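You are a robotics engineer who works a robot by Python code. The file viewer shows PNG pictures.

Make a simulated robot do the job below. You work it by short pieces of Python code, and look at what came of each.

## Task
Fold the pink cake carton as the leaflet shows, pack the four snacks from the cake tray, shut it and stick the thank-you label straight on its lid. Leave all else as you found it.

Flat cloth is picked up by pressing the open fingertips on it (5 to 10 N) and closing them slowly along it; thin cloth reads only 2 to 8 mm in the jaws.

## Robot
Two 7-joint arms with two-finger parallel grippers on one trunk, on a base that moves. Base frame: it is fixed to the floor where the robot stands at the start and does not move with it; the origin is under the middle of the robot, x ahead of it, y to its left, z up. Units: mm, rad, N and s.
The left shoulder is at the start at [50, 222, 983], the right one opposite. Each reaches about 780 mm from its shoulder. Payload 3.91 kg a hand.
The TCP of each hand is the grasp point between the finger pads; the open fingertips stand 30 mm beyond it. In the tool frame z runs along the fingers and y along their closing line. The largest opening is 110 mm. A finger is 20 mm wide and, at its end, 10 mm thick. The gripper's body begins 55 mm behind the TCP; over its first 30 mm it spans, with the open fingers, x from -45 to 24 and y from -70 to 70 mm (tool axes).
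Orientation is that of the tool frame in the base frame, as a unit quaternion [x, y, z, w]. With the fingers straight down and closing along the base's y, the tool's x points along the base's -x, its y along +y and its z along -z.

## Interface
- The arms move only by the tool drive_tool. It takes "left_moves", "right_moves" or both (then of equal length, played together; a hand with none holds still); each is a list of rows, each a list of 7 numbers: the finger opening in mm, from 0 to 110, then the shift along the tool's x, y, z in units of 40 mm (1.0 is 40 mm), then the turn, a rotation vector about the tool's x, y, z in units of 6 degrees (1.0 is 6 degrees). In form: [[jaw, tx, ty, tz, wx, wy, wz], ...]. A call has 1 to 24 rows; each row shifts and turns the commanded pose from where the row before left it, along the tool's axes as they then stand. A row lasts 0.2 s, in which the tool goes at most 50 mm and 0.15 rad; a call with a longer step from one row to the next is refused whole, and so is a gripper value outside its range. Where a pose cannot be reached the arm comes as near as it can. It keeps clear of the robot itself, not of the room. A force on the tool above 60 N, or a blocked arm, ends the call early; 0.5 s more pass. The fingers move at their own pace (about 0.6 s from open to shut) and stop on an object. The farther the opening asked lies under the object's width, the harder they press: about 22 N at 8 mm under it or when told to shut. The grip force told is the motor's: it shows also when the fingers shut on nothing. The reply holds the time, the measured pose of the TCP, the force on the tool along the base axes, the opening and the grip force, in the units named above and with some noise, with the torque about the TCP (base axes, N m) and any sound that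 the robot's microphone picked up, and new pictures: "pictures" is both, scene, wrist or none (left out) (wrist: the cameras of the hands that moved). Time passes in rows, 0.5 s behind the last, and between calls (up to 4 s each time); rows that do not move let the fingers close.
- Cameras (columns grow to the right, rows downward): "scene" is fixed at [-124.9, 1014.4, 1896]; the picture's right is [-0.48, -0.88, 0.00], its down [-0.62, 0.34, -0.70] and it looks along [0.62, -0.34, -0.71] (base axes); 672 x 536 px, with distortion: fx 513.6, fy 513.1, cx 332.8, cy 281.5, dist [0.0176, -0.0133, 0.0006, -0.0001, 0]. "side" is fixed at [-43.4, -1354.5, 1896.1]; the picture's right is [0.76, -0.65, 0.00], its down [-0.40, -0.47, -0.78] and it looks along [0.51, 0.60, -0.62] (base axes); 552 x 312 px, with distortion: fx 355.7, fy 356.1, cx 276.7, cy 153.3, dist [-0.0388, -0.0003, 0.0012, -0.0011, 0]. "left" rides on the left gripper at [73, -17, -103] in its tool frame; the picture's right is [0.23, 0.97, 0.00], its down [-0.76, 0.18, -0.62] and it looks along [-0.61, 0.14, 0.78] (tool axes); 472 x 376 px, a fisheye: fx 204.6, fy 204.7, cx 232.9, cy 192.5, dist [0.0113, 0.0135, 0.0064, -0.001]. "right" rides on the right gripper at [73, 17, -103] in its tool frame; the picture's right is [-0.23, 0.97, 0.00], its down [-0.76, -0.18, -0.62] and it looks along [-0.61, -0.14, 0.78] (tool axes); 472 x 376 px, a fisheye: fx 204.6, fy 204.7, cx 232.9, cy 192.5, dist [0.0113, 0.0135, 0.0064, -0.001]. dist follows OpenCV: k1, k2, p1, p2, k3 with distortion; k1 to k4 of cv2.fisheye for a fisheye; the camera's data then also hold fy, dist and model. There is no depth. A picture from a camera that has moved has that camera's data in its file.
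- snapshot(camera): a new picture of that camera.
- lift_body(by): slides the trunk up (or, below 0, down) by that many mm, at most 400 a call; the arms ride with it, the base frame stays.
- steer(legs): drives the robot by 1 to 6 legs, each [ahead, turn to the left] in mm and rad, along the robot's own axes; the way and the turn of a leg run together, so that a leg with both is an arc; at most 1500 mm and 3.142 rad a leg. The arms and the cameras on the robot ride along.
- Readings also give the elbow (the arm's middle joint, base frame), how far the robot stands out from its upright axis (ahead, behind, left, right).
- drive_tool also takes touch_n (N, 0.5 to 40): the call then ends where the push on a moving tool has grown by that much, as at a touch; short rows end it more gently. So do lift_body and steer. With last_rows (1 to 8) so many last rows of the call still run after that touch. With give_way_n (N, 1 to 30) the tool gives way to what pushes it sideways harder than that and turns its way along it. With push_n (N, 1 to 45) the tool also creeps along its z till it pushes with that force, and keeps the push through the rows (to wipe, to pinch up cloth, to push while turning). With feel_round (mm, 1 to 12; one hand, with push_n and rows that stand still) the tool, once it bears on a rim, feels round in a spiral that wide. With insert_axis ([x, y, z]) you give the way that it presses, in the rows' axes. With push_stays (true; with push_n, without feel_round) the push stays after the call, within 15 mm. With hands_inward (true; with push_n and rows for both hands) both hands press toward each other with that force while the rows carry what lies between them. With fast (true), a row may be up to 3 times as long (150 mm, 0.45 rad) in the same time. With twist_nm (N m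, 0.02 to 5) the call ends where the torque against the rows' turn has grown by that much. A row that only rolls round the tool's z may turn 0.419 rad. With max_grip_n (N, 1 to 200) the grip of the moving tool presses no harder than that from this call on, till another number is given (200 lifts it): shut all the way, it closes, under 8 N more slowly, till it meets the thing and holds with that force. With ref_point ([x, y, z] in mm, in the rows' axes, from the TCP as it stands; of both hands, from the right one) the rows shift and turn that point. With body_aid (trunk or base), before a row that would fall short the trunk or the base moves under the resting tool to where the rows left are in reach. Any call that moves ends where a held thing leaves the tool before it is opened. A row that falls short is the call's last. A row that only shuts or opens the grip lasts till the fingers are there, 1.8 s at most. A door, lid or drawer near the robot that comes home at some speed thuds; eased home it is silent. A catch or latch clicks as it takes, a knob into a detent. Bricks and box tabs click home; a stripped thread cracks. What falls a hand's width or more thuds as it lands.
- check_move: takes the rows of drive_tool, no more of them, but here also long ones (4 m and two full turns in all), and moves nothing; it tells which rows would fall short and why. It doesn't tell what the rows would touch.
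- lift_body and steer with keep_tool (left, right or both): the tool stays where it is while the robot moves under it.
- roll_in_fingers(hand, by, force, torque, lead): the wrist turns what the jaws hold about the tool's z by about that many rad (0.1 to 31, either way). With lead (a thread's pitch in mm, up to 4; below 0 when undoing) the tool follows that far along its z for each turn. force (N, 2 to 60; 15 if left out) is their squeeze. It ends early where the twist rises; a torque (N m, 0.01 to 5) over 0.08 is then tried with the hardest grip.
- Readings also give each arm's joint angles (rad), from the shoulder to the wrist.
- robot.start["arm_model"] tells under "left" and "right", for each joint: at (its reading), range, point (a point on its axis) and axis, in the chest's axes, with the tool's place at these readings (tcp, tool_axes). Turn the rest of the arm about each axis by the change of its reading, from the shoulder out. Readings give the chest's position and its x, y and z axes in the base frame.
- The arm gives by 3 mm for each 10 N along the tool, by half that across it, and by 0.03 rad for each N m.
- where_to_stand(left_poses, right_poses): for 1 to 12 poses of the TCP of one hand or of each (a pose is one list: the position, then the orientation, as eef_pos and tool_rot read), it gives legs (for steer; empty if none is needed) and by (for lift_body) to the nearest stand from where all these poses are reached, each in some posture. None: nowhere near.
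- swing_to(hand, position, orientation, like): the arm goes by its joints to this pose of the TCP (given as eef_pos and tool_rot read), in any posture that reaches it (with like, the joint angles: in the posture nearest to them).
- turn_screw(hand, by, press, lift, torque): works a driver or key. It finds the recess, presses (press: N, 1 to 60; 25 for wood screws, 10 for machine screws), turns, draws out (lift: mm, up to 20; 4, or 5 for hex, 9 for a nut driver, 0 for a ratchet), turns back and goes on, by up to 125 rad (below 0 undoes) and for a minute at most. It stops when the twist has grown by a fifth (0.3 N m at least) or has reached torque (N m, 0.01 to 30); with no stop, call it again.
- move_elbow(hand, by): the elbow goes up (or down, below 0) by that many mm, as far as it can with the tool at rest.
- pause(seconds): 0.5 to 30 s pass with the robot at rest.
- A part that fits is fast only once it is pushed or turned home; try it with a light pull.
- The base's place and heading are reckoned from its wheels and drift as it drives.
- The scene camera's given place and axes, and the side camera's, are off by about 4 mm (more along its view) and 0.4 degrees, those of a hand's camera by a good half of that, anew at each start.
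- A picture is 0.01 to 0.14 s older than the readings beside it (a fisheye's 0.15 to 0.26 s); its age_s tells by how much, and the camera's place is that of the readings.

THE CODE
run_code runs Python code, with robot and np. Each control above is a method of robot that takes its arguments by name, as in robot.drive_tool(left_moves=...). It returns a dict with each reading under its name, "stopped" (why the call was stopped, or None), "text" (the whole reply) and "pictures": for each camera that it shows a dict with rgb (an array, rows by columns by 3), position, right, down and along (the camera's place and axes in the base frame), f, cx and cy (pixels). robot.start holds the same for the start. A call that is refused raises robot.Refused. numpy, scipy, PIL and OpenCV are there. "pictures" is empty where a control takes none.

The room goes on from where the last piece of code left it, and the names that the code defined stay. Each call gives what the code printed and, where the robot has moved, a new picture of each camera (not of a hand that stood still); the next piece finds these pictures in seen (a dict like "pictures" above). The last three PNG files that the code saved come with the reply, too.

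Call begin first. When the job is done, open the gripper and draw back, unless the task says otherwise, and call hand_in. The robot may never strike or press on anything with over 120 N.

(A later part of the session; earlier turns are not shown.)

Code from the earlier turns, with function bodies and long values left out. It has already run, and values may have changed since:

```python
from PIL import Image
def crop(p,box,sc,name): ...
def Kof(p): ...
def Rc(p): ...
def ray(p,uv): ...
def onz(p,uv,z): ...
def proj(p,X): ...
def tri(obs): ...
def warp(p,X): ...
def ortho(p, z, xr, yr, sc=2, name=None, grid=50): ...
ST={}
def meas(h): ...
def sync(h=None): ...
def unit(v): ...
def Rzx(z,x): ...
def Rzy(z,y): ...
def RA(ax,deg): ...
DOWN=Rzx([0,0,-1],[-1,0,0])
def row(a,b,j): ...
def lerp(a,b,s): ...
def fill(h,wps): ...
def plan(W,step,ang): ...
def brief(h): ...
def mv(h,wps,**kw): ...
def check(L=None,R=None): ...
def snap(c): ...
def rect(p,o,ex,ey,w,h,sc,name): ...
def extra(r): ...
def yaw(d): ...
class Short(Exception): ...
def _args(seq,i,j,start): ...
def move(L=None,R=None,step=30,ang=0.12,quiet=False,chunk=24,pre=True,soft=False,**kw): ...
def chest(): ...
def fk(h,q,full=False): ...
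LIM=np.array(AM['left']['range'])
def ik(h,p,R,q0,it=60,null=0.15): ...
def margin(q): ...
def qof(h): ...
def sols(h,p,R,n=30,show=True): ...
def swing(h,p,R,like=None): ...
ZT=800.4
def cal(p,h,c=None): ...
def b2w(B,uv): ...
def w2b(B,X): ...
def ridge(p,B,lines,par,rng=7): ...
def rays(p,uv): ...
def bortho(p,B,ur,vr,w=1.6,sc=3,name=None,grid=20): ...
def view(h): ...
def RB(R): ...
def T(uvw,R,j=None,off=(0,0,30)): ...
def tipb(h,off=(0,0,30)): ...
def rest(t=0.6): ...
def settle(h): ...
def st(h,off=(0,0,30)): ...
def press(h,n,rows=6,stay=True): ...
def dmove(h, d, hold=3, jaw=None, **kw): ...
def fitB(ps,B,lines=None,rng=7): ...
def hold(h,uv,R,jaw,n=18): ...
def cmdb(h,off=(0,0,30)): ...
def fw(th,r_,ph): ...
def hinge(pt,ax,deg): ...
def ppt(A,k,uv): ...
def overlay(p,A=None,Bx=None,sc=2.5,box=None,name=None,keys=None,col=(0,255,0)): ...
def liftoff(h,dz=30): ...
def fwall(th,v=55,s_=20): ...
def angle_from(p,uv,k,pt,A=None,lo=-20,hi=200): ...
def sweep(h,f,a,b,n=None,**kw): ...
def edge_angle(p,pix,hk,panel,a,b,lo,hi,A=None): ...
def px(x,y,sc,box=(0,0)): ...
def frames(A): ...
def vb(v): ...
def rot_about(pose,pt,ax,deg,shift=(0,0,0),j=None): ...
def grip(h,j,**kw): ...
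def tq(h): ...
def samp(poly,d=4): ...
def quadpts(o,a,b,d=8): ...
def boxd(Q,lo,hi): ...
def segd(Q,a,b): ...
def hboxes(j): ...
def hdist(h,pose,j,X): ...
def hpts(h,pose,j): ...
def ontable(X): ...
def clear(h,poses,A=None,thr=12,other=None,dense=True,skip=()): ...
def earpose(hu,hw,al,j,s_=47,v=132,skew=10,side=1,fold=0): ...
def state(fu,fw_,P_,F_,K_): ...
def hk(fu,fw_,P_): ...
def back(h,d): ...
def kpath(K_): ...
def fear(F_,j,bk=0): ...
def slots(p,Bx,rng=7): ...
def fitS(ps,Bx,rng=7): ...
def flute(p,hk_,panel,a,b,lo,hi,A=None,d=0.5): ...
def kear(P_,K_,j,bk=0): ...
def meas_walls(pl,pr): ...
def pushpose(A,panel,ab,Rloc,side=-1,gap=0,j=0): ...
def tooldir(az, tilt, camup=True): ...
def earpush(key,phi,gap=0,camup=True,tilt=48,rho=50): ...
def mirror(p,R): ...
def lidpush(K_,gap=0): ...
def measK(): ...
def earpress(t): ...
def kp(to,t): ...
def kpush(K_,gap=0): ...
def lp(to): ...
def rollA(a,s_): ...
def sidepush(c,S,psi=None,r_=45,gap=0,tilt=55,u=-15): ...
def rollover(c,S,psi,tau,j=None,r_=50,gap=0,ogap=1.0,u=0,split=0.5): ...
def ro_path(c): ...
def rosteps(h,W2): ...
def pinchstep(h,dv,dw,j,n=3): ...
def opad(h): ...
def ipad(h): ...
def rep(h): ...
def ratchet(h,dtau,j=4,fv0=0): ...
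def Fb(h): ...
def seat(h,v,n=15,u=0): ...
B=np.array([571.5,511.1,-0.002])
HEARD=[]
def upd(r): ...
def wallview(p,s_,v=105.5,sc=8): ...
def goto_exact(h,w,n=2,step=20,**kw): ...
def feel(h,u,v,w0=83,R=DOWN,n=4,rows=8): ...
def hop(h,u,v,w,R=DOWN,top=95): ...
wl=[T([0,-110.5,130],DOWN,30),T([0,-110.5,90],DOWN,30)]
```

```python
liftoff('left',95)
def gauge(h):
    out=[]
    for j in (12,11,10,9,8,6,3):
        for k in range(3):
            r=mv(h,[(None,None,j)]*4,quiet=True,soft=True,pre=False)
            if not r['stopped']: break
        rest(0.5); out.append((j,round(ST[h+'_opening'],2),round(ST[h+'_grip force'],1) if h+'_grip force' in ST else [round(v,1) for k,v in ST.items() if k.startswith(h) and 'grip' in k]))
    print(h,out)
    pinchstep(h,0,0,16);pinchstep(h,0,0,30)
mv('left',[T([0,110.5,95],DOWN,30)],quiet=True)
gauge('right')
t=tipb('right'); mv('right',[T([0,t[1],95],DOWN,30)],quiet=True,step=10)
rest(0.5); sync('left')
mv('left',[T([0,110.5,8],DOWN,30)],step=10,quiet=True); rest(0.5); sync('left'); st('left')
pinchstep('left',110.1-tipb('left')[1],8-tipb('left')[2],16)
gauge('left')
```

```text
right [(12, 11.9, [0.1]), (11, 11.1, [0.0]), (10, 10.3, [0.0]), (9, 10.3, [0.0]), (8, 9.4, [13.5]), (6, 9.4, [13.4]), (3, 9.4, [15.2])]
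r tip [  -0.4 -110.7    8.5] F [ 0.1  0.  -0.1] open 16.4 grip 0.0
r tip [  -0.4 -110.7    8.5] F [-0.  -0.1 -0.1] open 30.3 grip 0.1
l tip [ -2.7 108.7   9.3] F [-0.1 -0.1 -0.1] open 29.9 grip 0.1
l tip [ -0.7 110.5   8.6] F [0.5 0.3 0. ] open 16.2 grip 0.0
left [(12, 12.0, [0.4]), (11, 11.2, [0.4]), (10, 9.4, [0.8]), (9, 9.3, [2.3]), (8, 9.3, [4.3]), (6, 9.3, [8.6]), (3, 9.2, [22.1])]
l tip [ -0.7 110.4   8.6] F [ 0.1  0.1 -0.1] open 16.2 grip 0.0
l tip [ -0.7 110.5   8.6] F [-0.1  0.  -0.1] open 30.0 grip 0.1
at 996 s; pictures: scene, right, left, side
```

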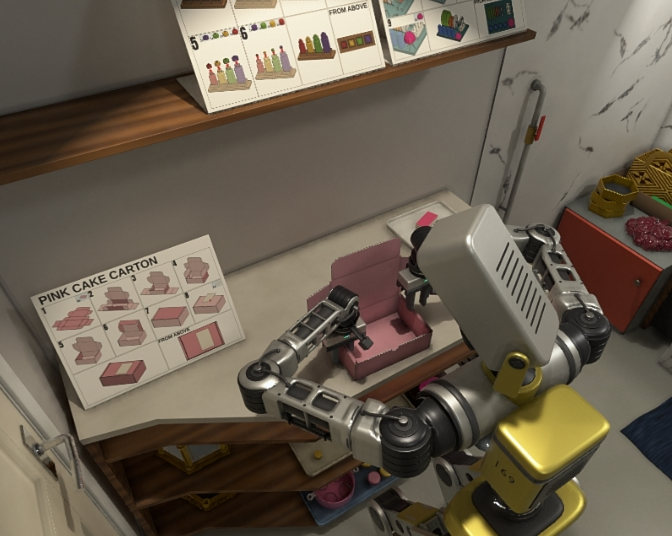

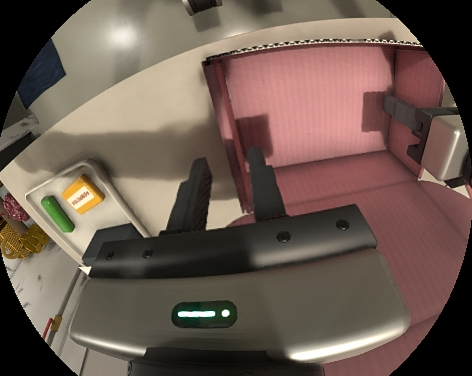

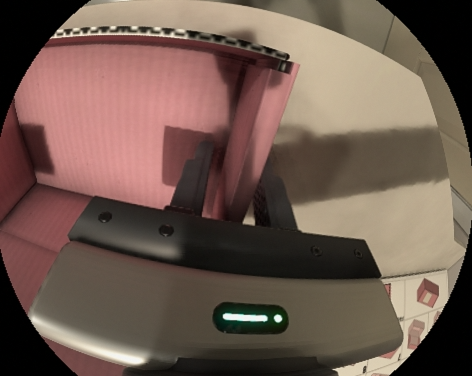

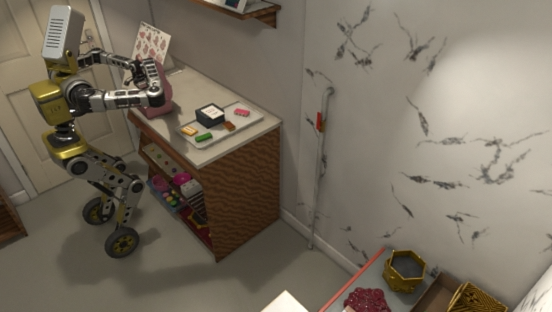

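```python
def avgview(h,n=4):
    rest(0.5); ps=[cal(robot.snapshot(camera=h)['pictures'][h],h) for _ in range(n)]
    p=dict(ps[-1]); p['rgb']=np.mean([q['rgb'].astype(float) for q in ps],0).round().astype(np.uint8); return p
mv('right',[T([0,-30,95],DOWN,30)],quiet=True)
pa=avgview('left'); ra=avgview('right')
pinchstep('left',0,0,0,n=5)
pb=avgview('left'); rb=avgview('right')
pinchstep('left',0,0,30)
pc=avgview('left'); rc=avgview('right')
def strip(p,w,vr=(85,130),ur=(-90,40),sc=7):
    return bortho(p,B,ur,vr,w=w,sc=sc,grid=10)
Image.fromarray(np.hstack([strip(p,3) for p in (pa,pb,pc)])).save('a.png')
Image.fromarray(np.hstack([strip(p,3) for p in (ra,rb,rc)])).save('b.png')
Image.fromarray(np.hstack([strip(p,77) for p in (pa,pb,pc)])).save('c.png')
```

```text
l tip [ -0.7 110.5   8.5] F [ 0.   0.2 -0. ] open 8.8 grip 22.0
l tip [ -0.7 110.5   8.5] F [-0.1 -0.1 -0.1] open 30.0 grip 0.0
at 1004 s; pictures: scene, right, side, a.png, b.png, c.png
```

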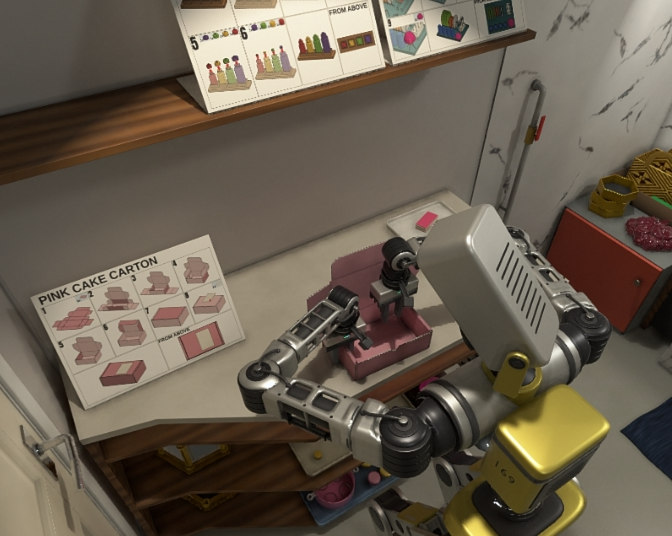

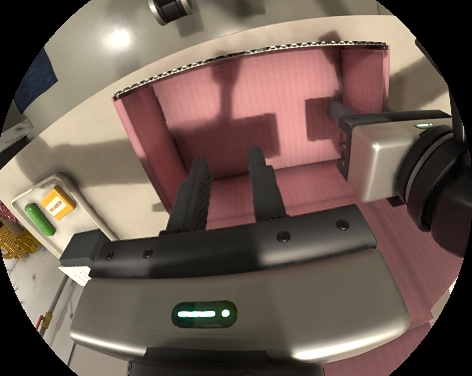

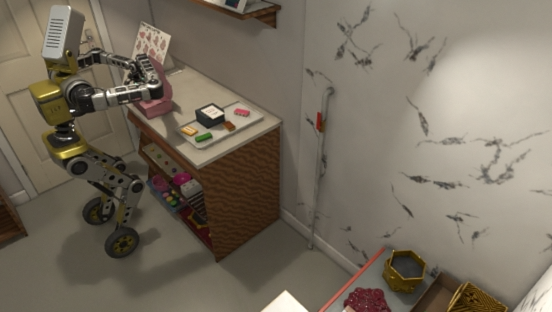

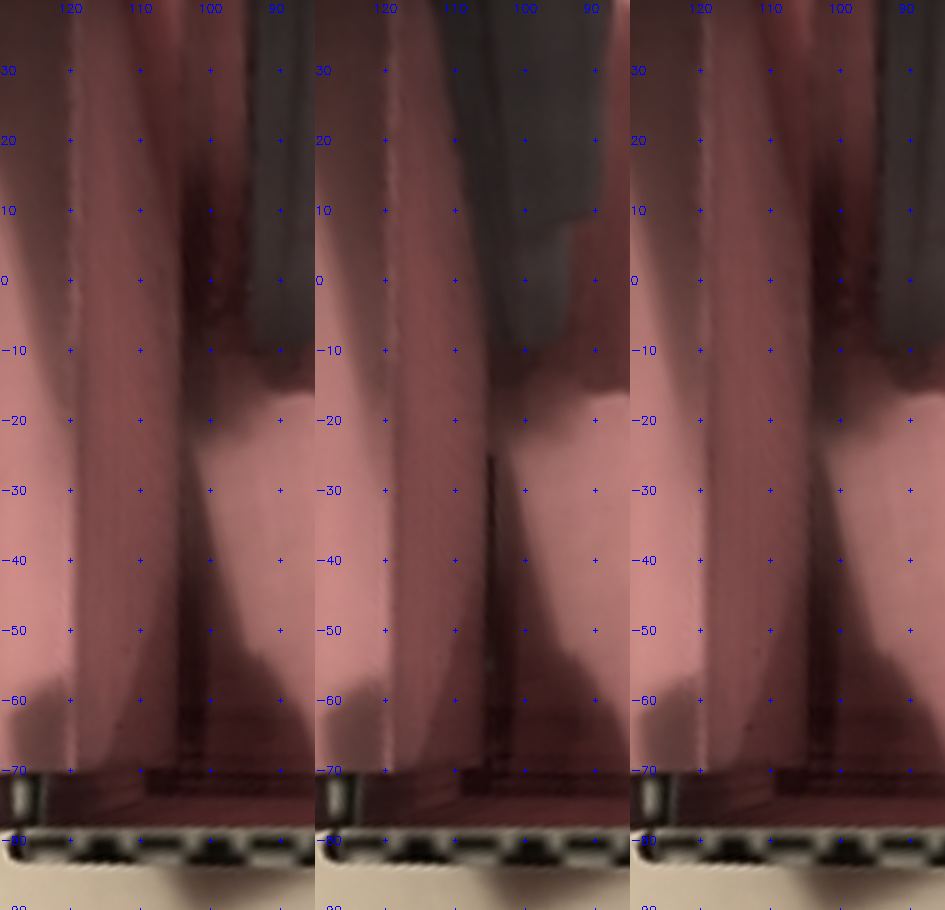

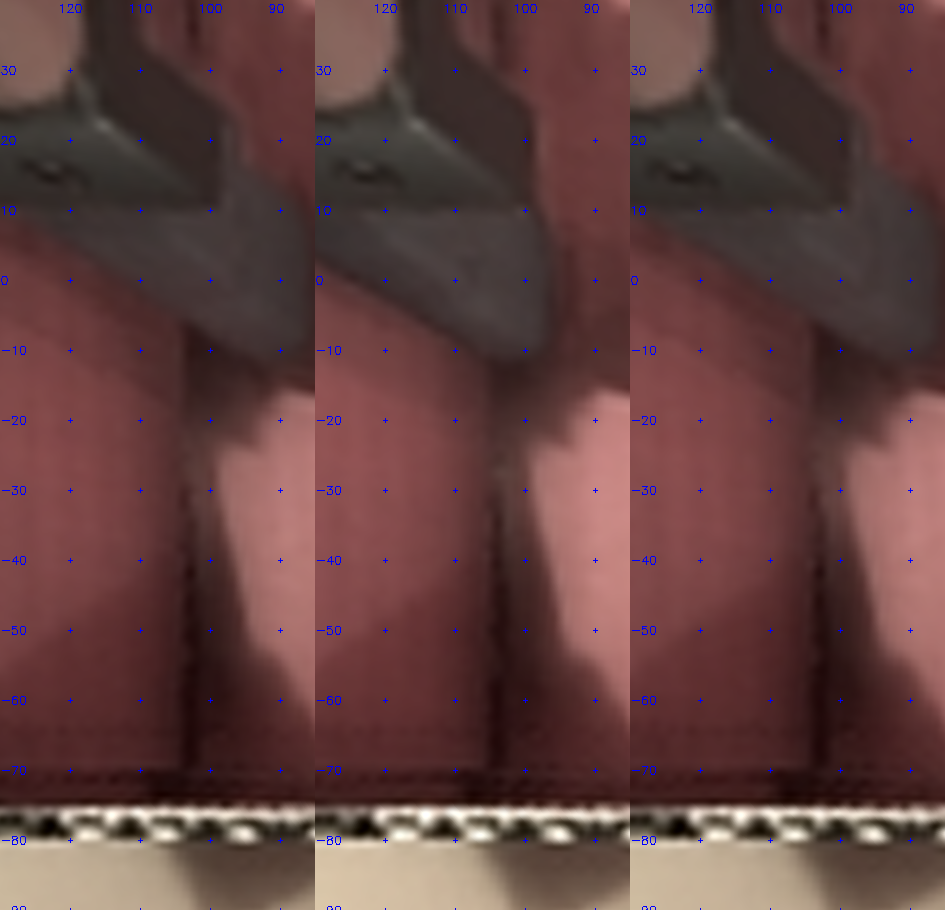

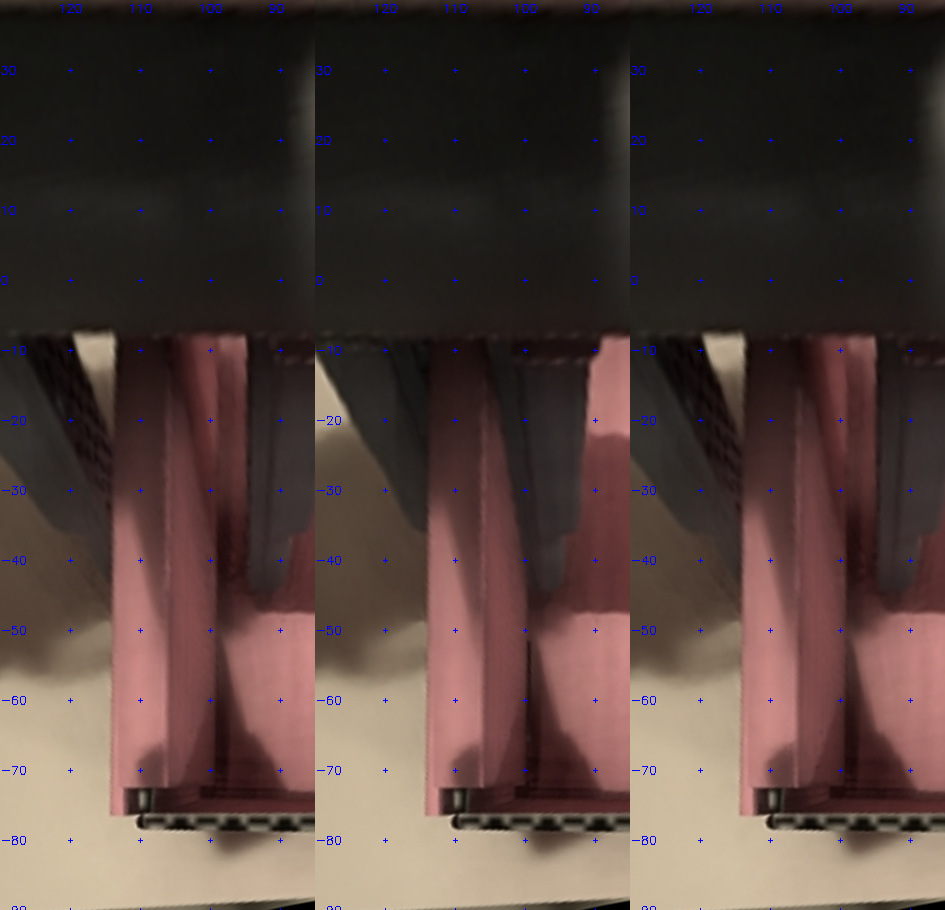

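```python
mv('left',[T([0,110.5,95],DOWN,30)],quiet=True,step=10); grip('left',0)
for u in (-40,22):
    print(u,*feel('left',u,102,81,n=18,rows=12))
    print(u,*feel('left',u,102,81,n=2,rows=12))
mv('left',[T([-20,230,130],DOWN,0)],quiet=True)
print(HEARD)
```

```text
l tip [ -1.  111.4  93.7] F [-0.2 -0.   0.3] open 0.0 grip 17.3
   **  1010.9 heard: click, click
-40 [-41.2 101.8  75.4] [75.4 75.4 75.4] [-2.6 -0.5 17.7]
-40 [-39.8 101.9  75.7] [75.7 75.8 75.7] [ 0.2 -0.   2.7]
22 [23.2 99.7 74.7] [74.7 74.7 74.7] [-1.8  0.5 17.2]
22 [ 22.5 102.6  74.7] [74.7 74.7 74.7] [0.4 0.2 2.3]
[(1010.9, 'heard: click, click')]
at 1034 s; pictures: scene, left, side
```

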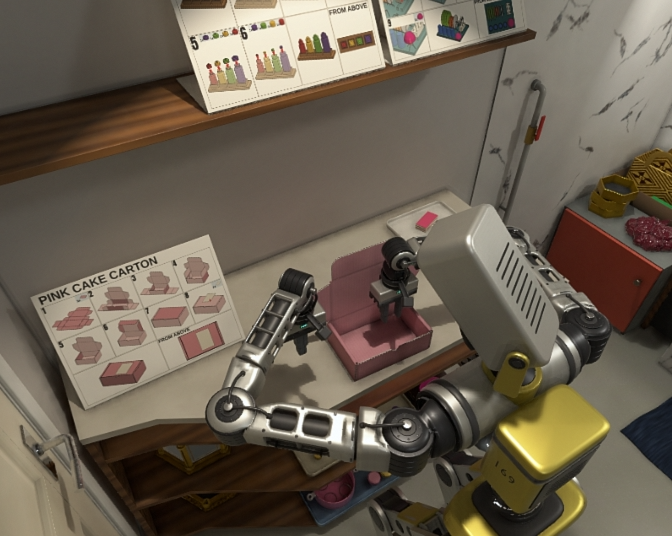

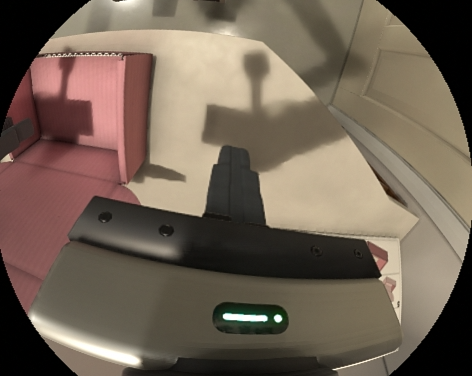

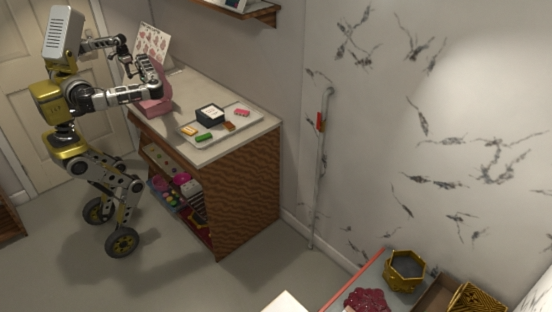

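```python
print(ST['text'])
def W(xyz_tip,R,j=None,off=(0,0,30)): return (np.array(xyz_tip,float)-R@np.array(off,float),R,j)
mv('right',[T([0,-30,130],DOWN,30),T([0,-200,160],DOWN,100),W([640,100,ZT+150],DOWN,100)],quiet=True)
s1=view('right'); crop(s1,(0,0,472,260),3,'a.png')
```

```text
time: 1034.4
left_eef_pos: [553.0, 741.5, 961.4]
left_tool_rot: [-0.001, 1.0, 0.001, 0.0]
left_force: [0.2, -1.5, -0.4]
left_ft_torque: [0.02, 0.05, -0.03]
left_opening: 0.0
left_grip_force: 17.1
left_joint angles: [1.567, 0.932, -1.354, 1.904, -1.501, 1.773, -2.218]
left_elbow: [366.5, 951.1, 1093.2]
right_eef_pos: [569.9, 478.8, 922.9]
right_tool_rot: [0.001, 1.0, 0.001, -0.002]
right_force: [-1.2, 0.3, 0.2]
right_ft_torque: [0.03, 0.02, -0.03]
right_opening: 30.3
right_grip_force: 0.1
right_joint angles: [1.508, 0.36, -1.414, 1.707, -1.606, 1.71, -1.742]
right_elbow: [501.8, 202.1, 1072.6]
left joints allow a turn about the tool's z of: [0.698, -5.236]
trunk travel left (down, up): [-330.0, 152.0]
robot x, y, heading: [149.3, 487.7, 0.057]
stands out: [466.0, 293.0, 516.0, 367.0]
chest position: [149.3, 489.2, 1088.0]
chest axes: [[0.9983, 0.0576, -0.0001], [-0.0576, 0.9983, 0.0002], [0.0001, -0.0002, 1.0]]
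at 1039 s; pictures: scene, right, side, a.png
```

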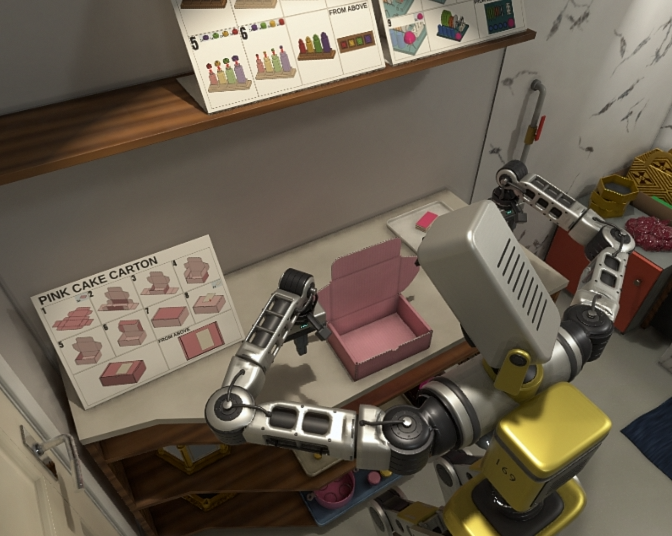

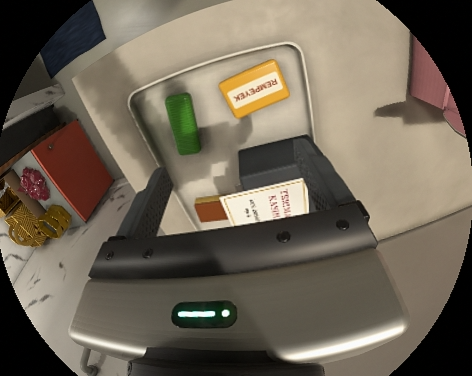

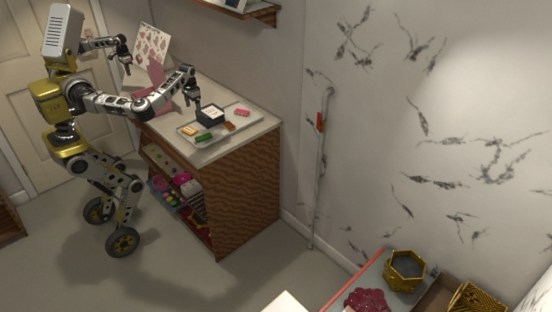

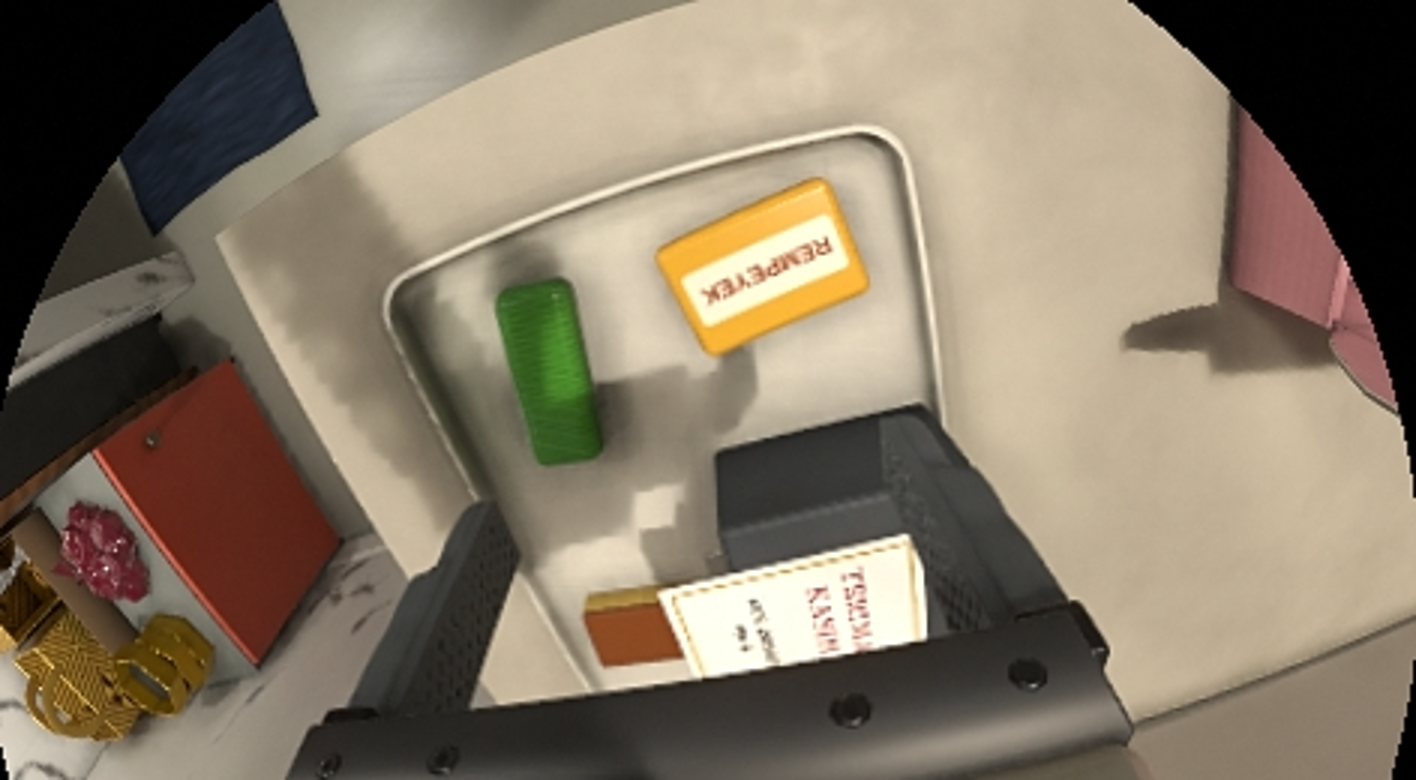

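```python
def TILT(d,yw=0): return yaw(yw)@RA([0,1,0],-d)@DOWN
print(TILT(30)[:,2])
mv('right',[W([640,-10,ZT+130],DOWN,110)],quiet=True); s2=view('right')
mv('right',[W([760,-10,ZT+140],TILT(35),110)],quiet=True); s3=view('right')
mv('right',[W([800,150,ZT+170],TILT(35),110)],quiet=True); s4=view('right')
for n,p in (('a',s2),('b',s3),('c',s4)): crop(p,(0,0,472,260),3,n+'.png')
```

```text
[ 0.5  0.  -0.9]
Traceback (most recent call last):
  File "code108", line 3, in <module>
    mv('right',[W([640,-10,ZT+130],DOWN,110)],quiet=True); s2=view('right')
    ~~^^^^^^^^^^^^^^^^^^^^^^^^^^^^^^^^^^^^^^^^^^^^^^^^^^^
  File "code6", line 75, in mv
    def mv(h,wps,**kw): return move(**{h[0].upper():wps},**kw)
                               ~~~~^^^^^^^^^^^^^^^^^^^^^^^^^^^
  File "code12", line 17, in move
    if 'every row is in reach' not in c: raise Short('precheck: '+c)
                                         ^^^^^^^^^^^^^^^^^^^^^^^^^^^
Short: precheck: right hand would fall short: row 3, 4 (row 3: joint 7 at its end (1 is at the shoulder); short by 10.0 mm and 0.0 rad; another posture of the arm reaches the last pose; with body_aid the robot looks for a place from which the rows are in reach)
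at 1039 s; pictures: scene, side
```

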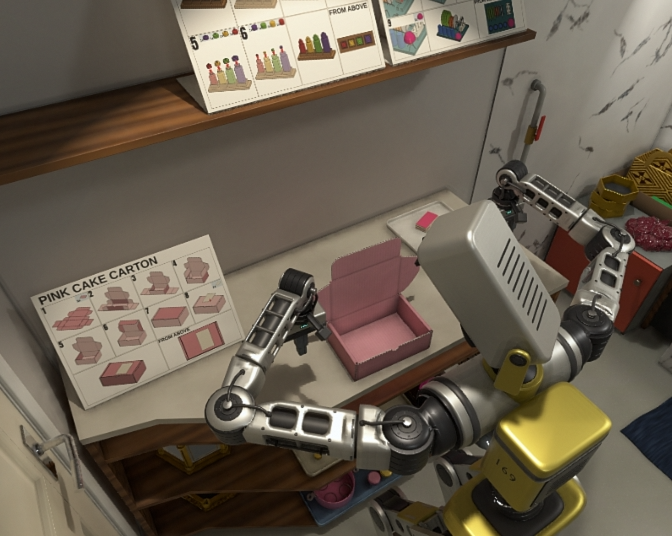

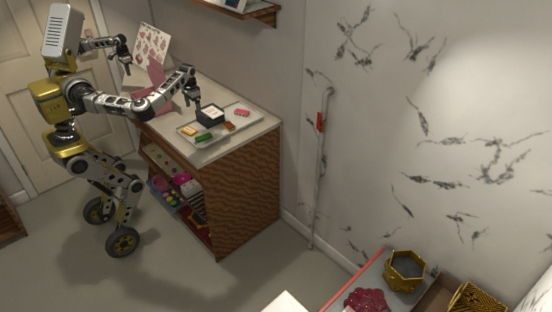

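```python
for h in ('left','right'): print([np.round(j['range'],2).tolist() for j in robot.start['arm_model'][h]['joints']] if 'joints' in robot.start['arm_model'][h] else robot.start['arm_model'][h].keys())
print(qof('right'))
ortho(s1,ZT+25,(540,860),(-80,240),sc=3.5,name='a.png',grid=20)
```

```text
dict_keys(['at', 'range', 'point', 'axis', 'slides', 'tcp', 'tool_axes'])
dict_keys(['at', 'range', 'point', 'axis', 'slides', 'tcp', 'tool_axes'])
[ 1.5  1.1 -1.3  1.4 -1.6  1.8 -2.8]
at 1039 s; pictures: a.png
```

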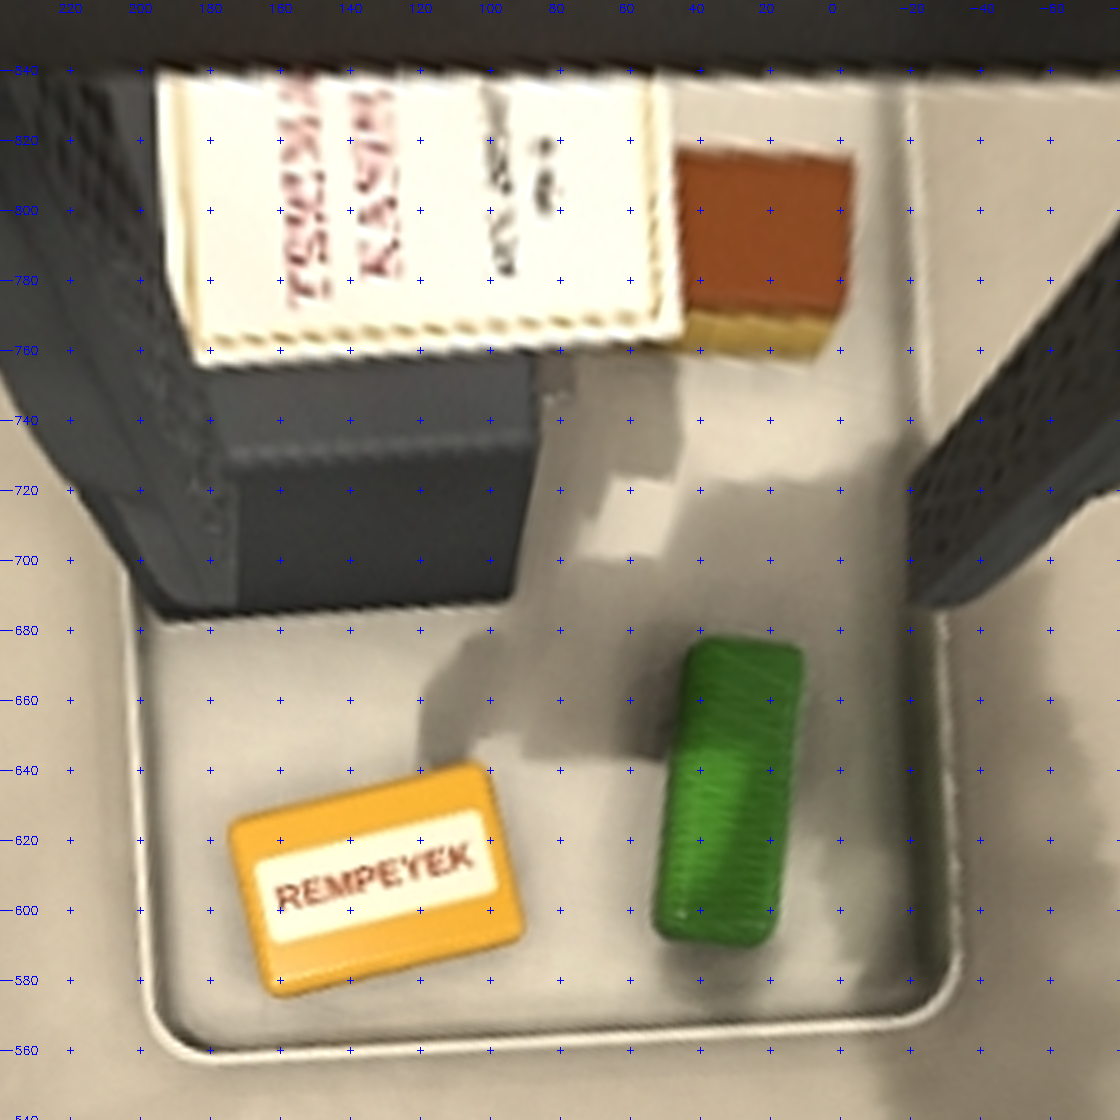

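```python
ps=robot.snapshot(camera='side')['pictures']['side']; pc_=cal(robot.snapshot(camera='scene')['pictures']['scene'],'scene')
ortho(ps,0,(-900,900),(-700,1400),sc=0.55,name='a.png',grid=100)
crop(ps,(0,0,300,312),3.5,'b.png')
print(LIM.round(2).tolist())
for h in ('left','right'): print(fk(h,qof(h),True)[2].round(0).tolist())
```

```text
[[-1.15, 2.97], [-0.4, 2.57], [-2.57, 2.57], [0.03, 2.51], [-2.86, 2.86], [-2.01, 2.01], [-3.0, 3.0]]
[[191.0, 650.0, 1095.0], [187.0, 714.0, 1095.0], [236.0, 789.0, 1094.0], [366.0, 953.0, 1096.0], [437.0, 893.0, 1114.0], [553.0, 739.0, 1149.0], [553.0, 739.0, 1094.0]]
[[209.0, 335.0, 1095.0], [213.0, 270.0, 1095.0], [255.0, 192.0, 1094.0], [370.0, 17.0, 1095.0], [461.0, 30.0, 1117.0], [639.0, 96.0, 1166.0], [639.0, 96.0, 1111.0]]
at 1039 s; pictures: a.png, b.png
```

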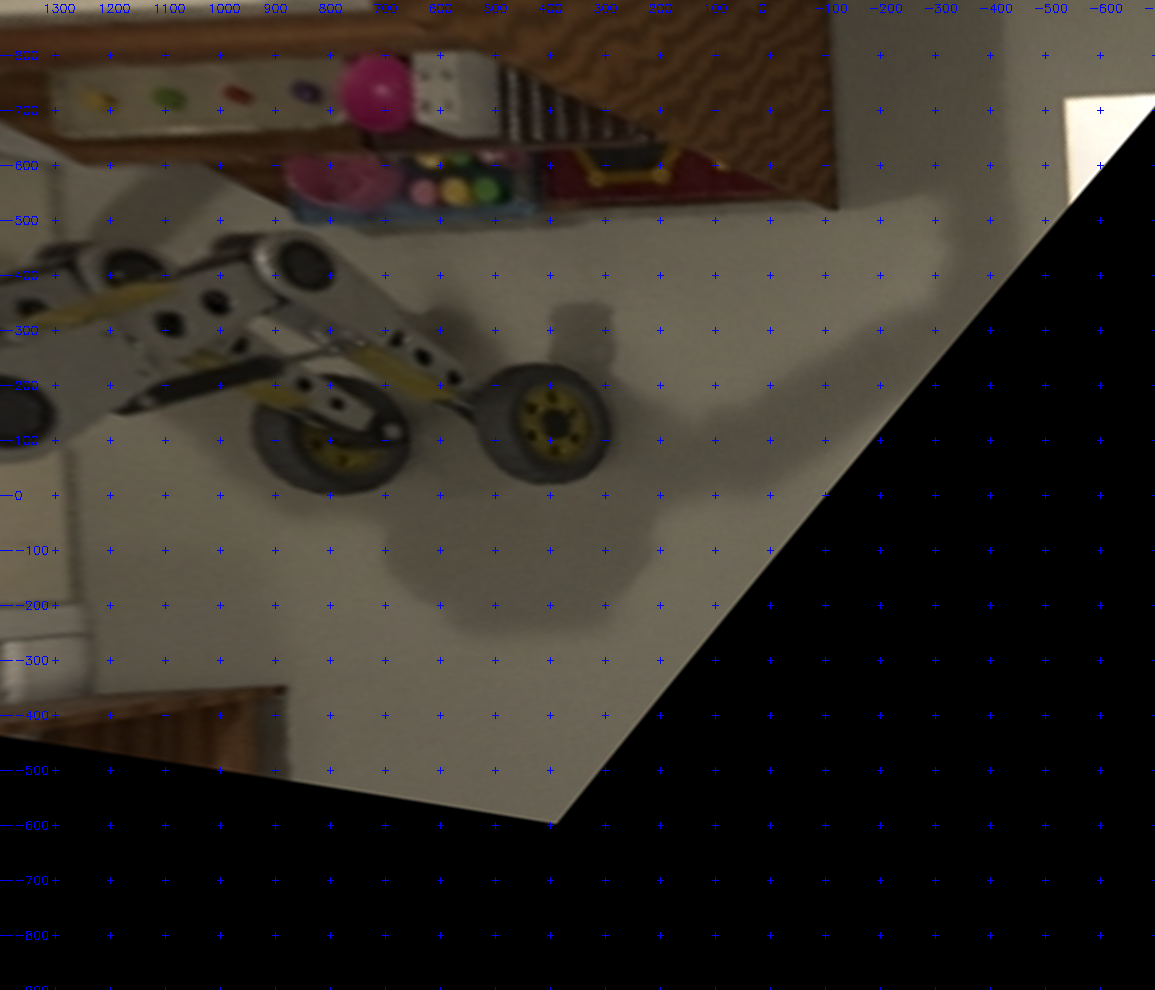

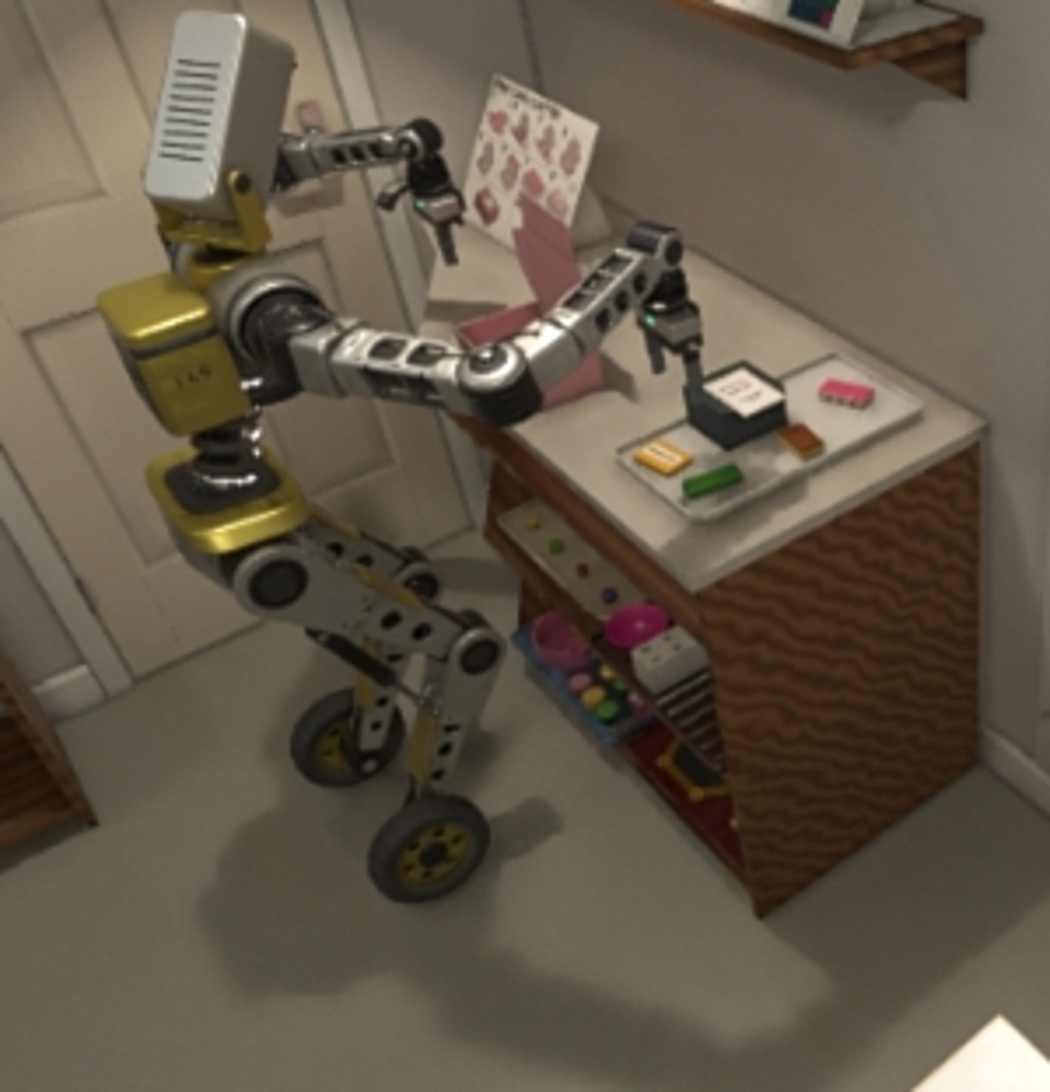

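```python
def base(): return np.array(ST['robot x, y, heading'],float)
def RF(a,l,z):
    x,y,t=base(); return np.array([x+a*np.cos(t)-l*np.sin(t),y+a*np.sin(t)+l*np.cos(t),z])
wl=[W(RF(330,300,ZT+190),DOWN,0)]; wr=[W(RF(360,-230,ZT+190),DOWN,100)]
clear('left',wl);clear('right',wr)
move(L=wl,R=wr,quiet=True)
def drive(legs,**kw):
    r=upd(robot.steer(legs=legs,**kw)); sync('left'); sync('right'); print(extra(r),r['stopped'],base(),ST['stands out']); return r
drive([[-100,0],[0,0.6],[-290,0],[0,-0.6]])
```

```text
left clear: ok
right clear: ok
[] None [-178.1  309.9    0. ] [405.0, 293.0, 568.0, 535.0]
at 1047 s; pictures: scene, right, left, side
```

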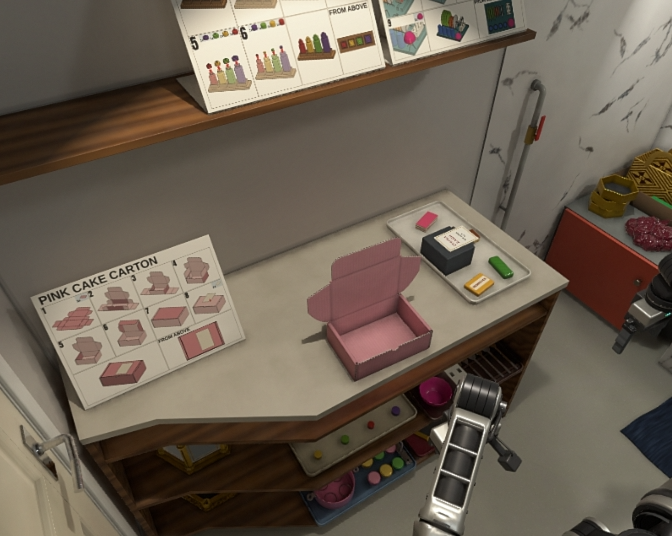

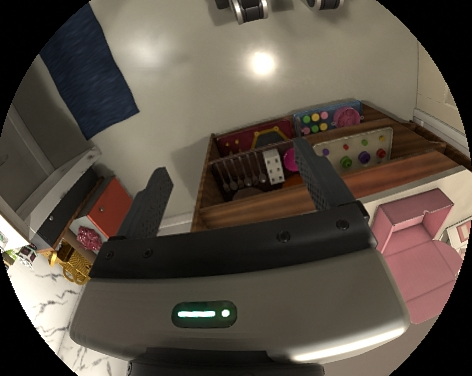

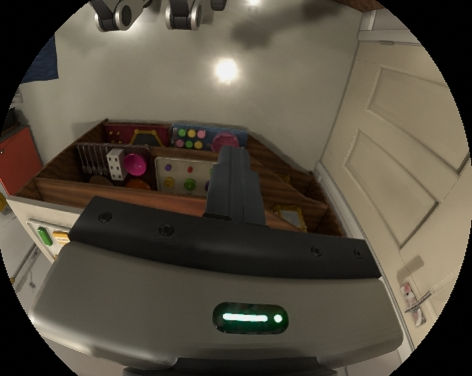

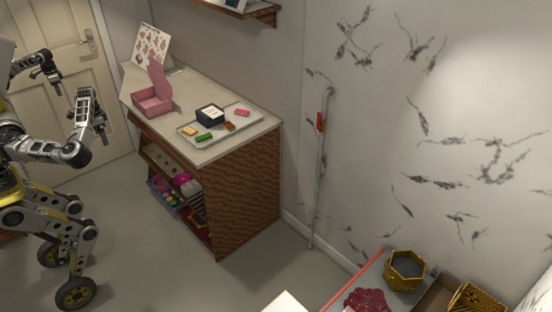

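```python
SC0=cal(seen['scene'],'scene'); pl=cal(seen['left'],'left'); pr=cal(seen['right'],'right')
print(base().tolist())
print('beige',tri([(pl,(157,157)),(pr,(311,147))]),tri([(SC0,(308,476)),(pr,(391,127))]))
print('blue',tri([(pl,(173,124)),(pr,(294,114))]),tri([(SC0,(317,526)),(pr,(360,101))]))
crop(SC0,(370,170,560,320),7,'a.png')
ortho(SC0,ZT+24,(540,1030),(-80,260),sc=2.4,name='b.png',grid=20)
ps=seen['side']; crop(ps,(160,85,290,160),10,'c.png')
```

```text
[-178.1, 309.9, 0.022]
beige (array([551.9, 344.9, 344.5]), [2.9, 2.9]) (array([518.2, 764.2, 358.3]), [1.0, 1.0])
blue (array([488.9, 348.2,  73. ]), [0.2, 0.2]) (array([476.3, 764.9,  58. ]), [1.2, 1.2])
at 1047 s; pictures: a.png, b.png, c.png
```

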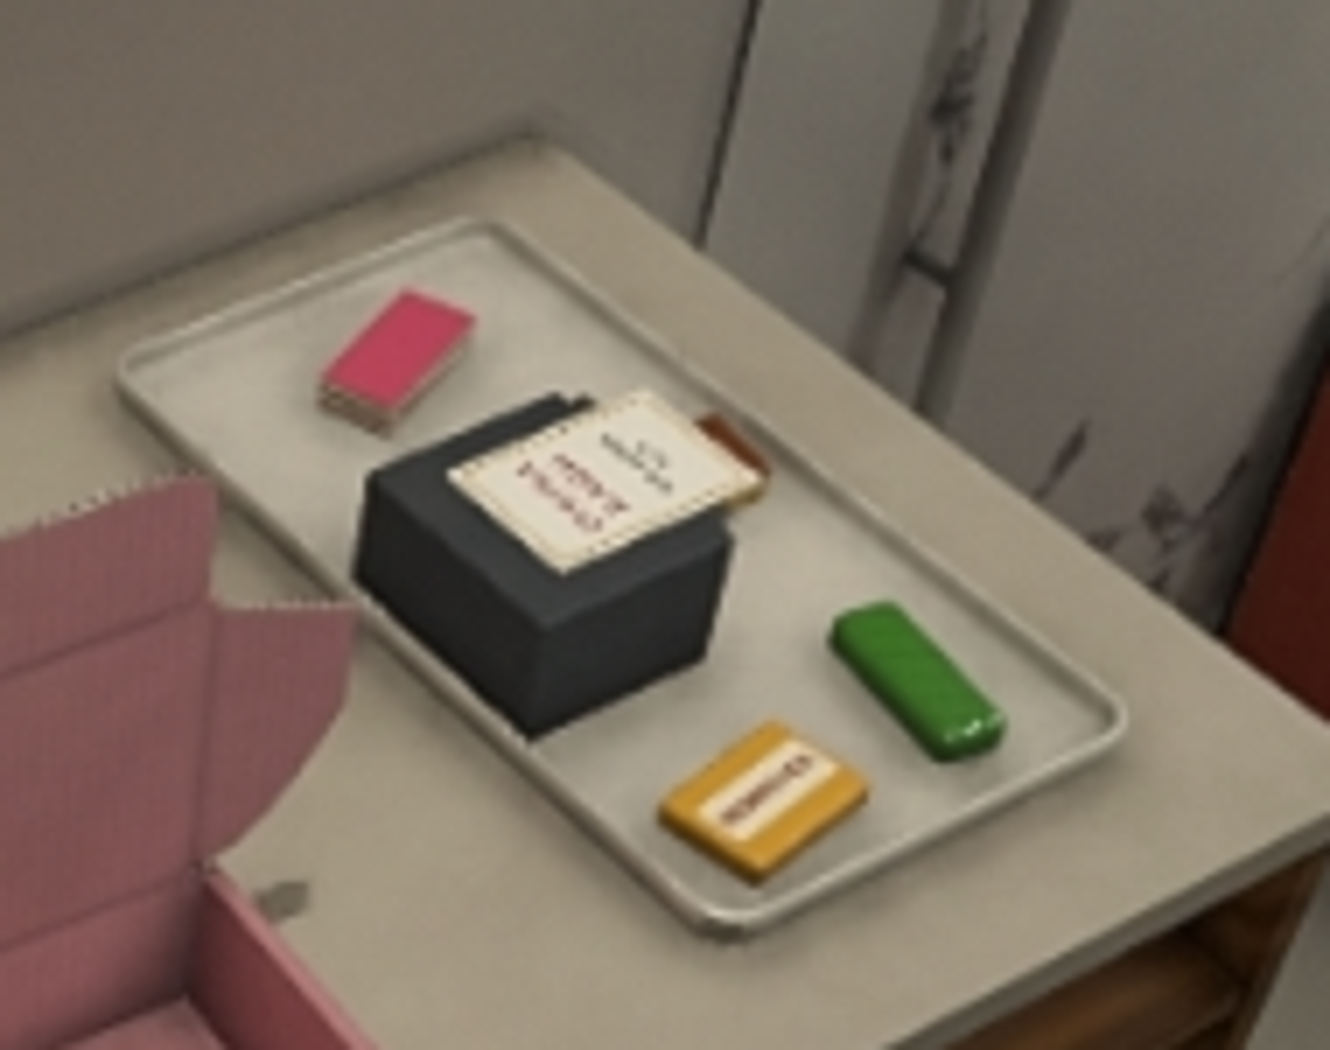

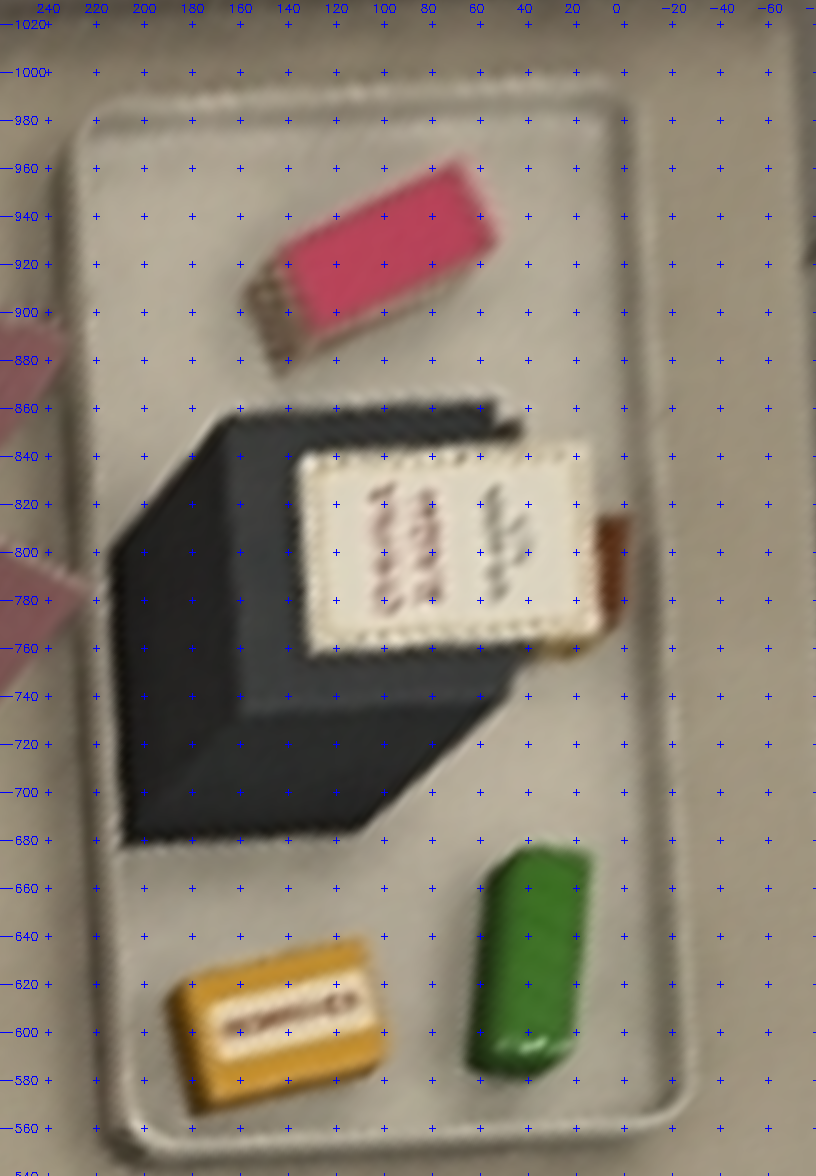

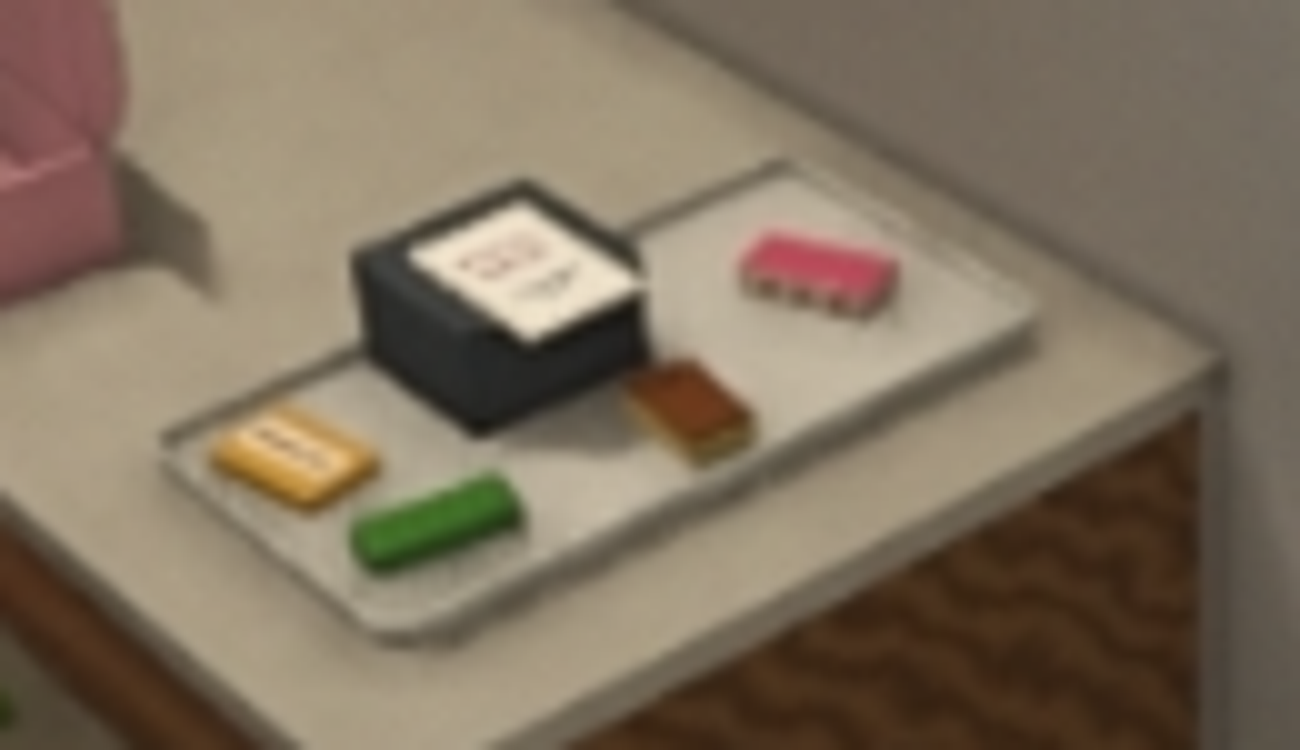

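```python
drive([[0,0.025],[425,0]],touch_n=8) if False else drive([[0,0.025],[425,0]])
print(base().tolist(), tipb('left'), tipb('right'))
```

```text
['stops so far: 1', "stopped in leg 2: the robot was blocked (the scanner: something stands in the base's way); the commanded pose is now the measured one"] stopped in leg 2: the robot was blocked (the scanner: something stands in the base's way); the commanded pose is now the measured one [183.9 333.5   0.1] [405.0, 293.0, 568.0, 535.0]
[183.9, 333.5, 0.055] [-72.5 135.2 191.3] [ -17.  -395.   185.4]
at 1054 s; pictures: scene, right, left, side
```

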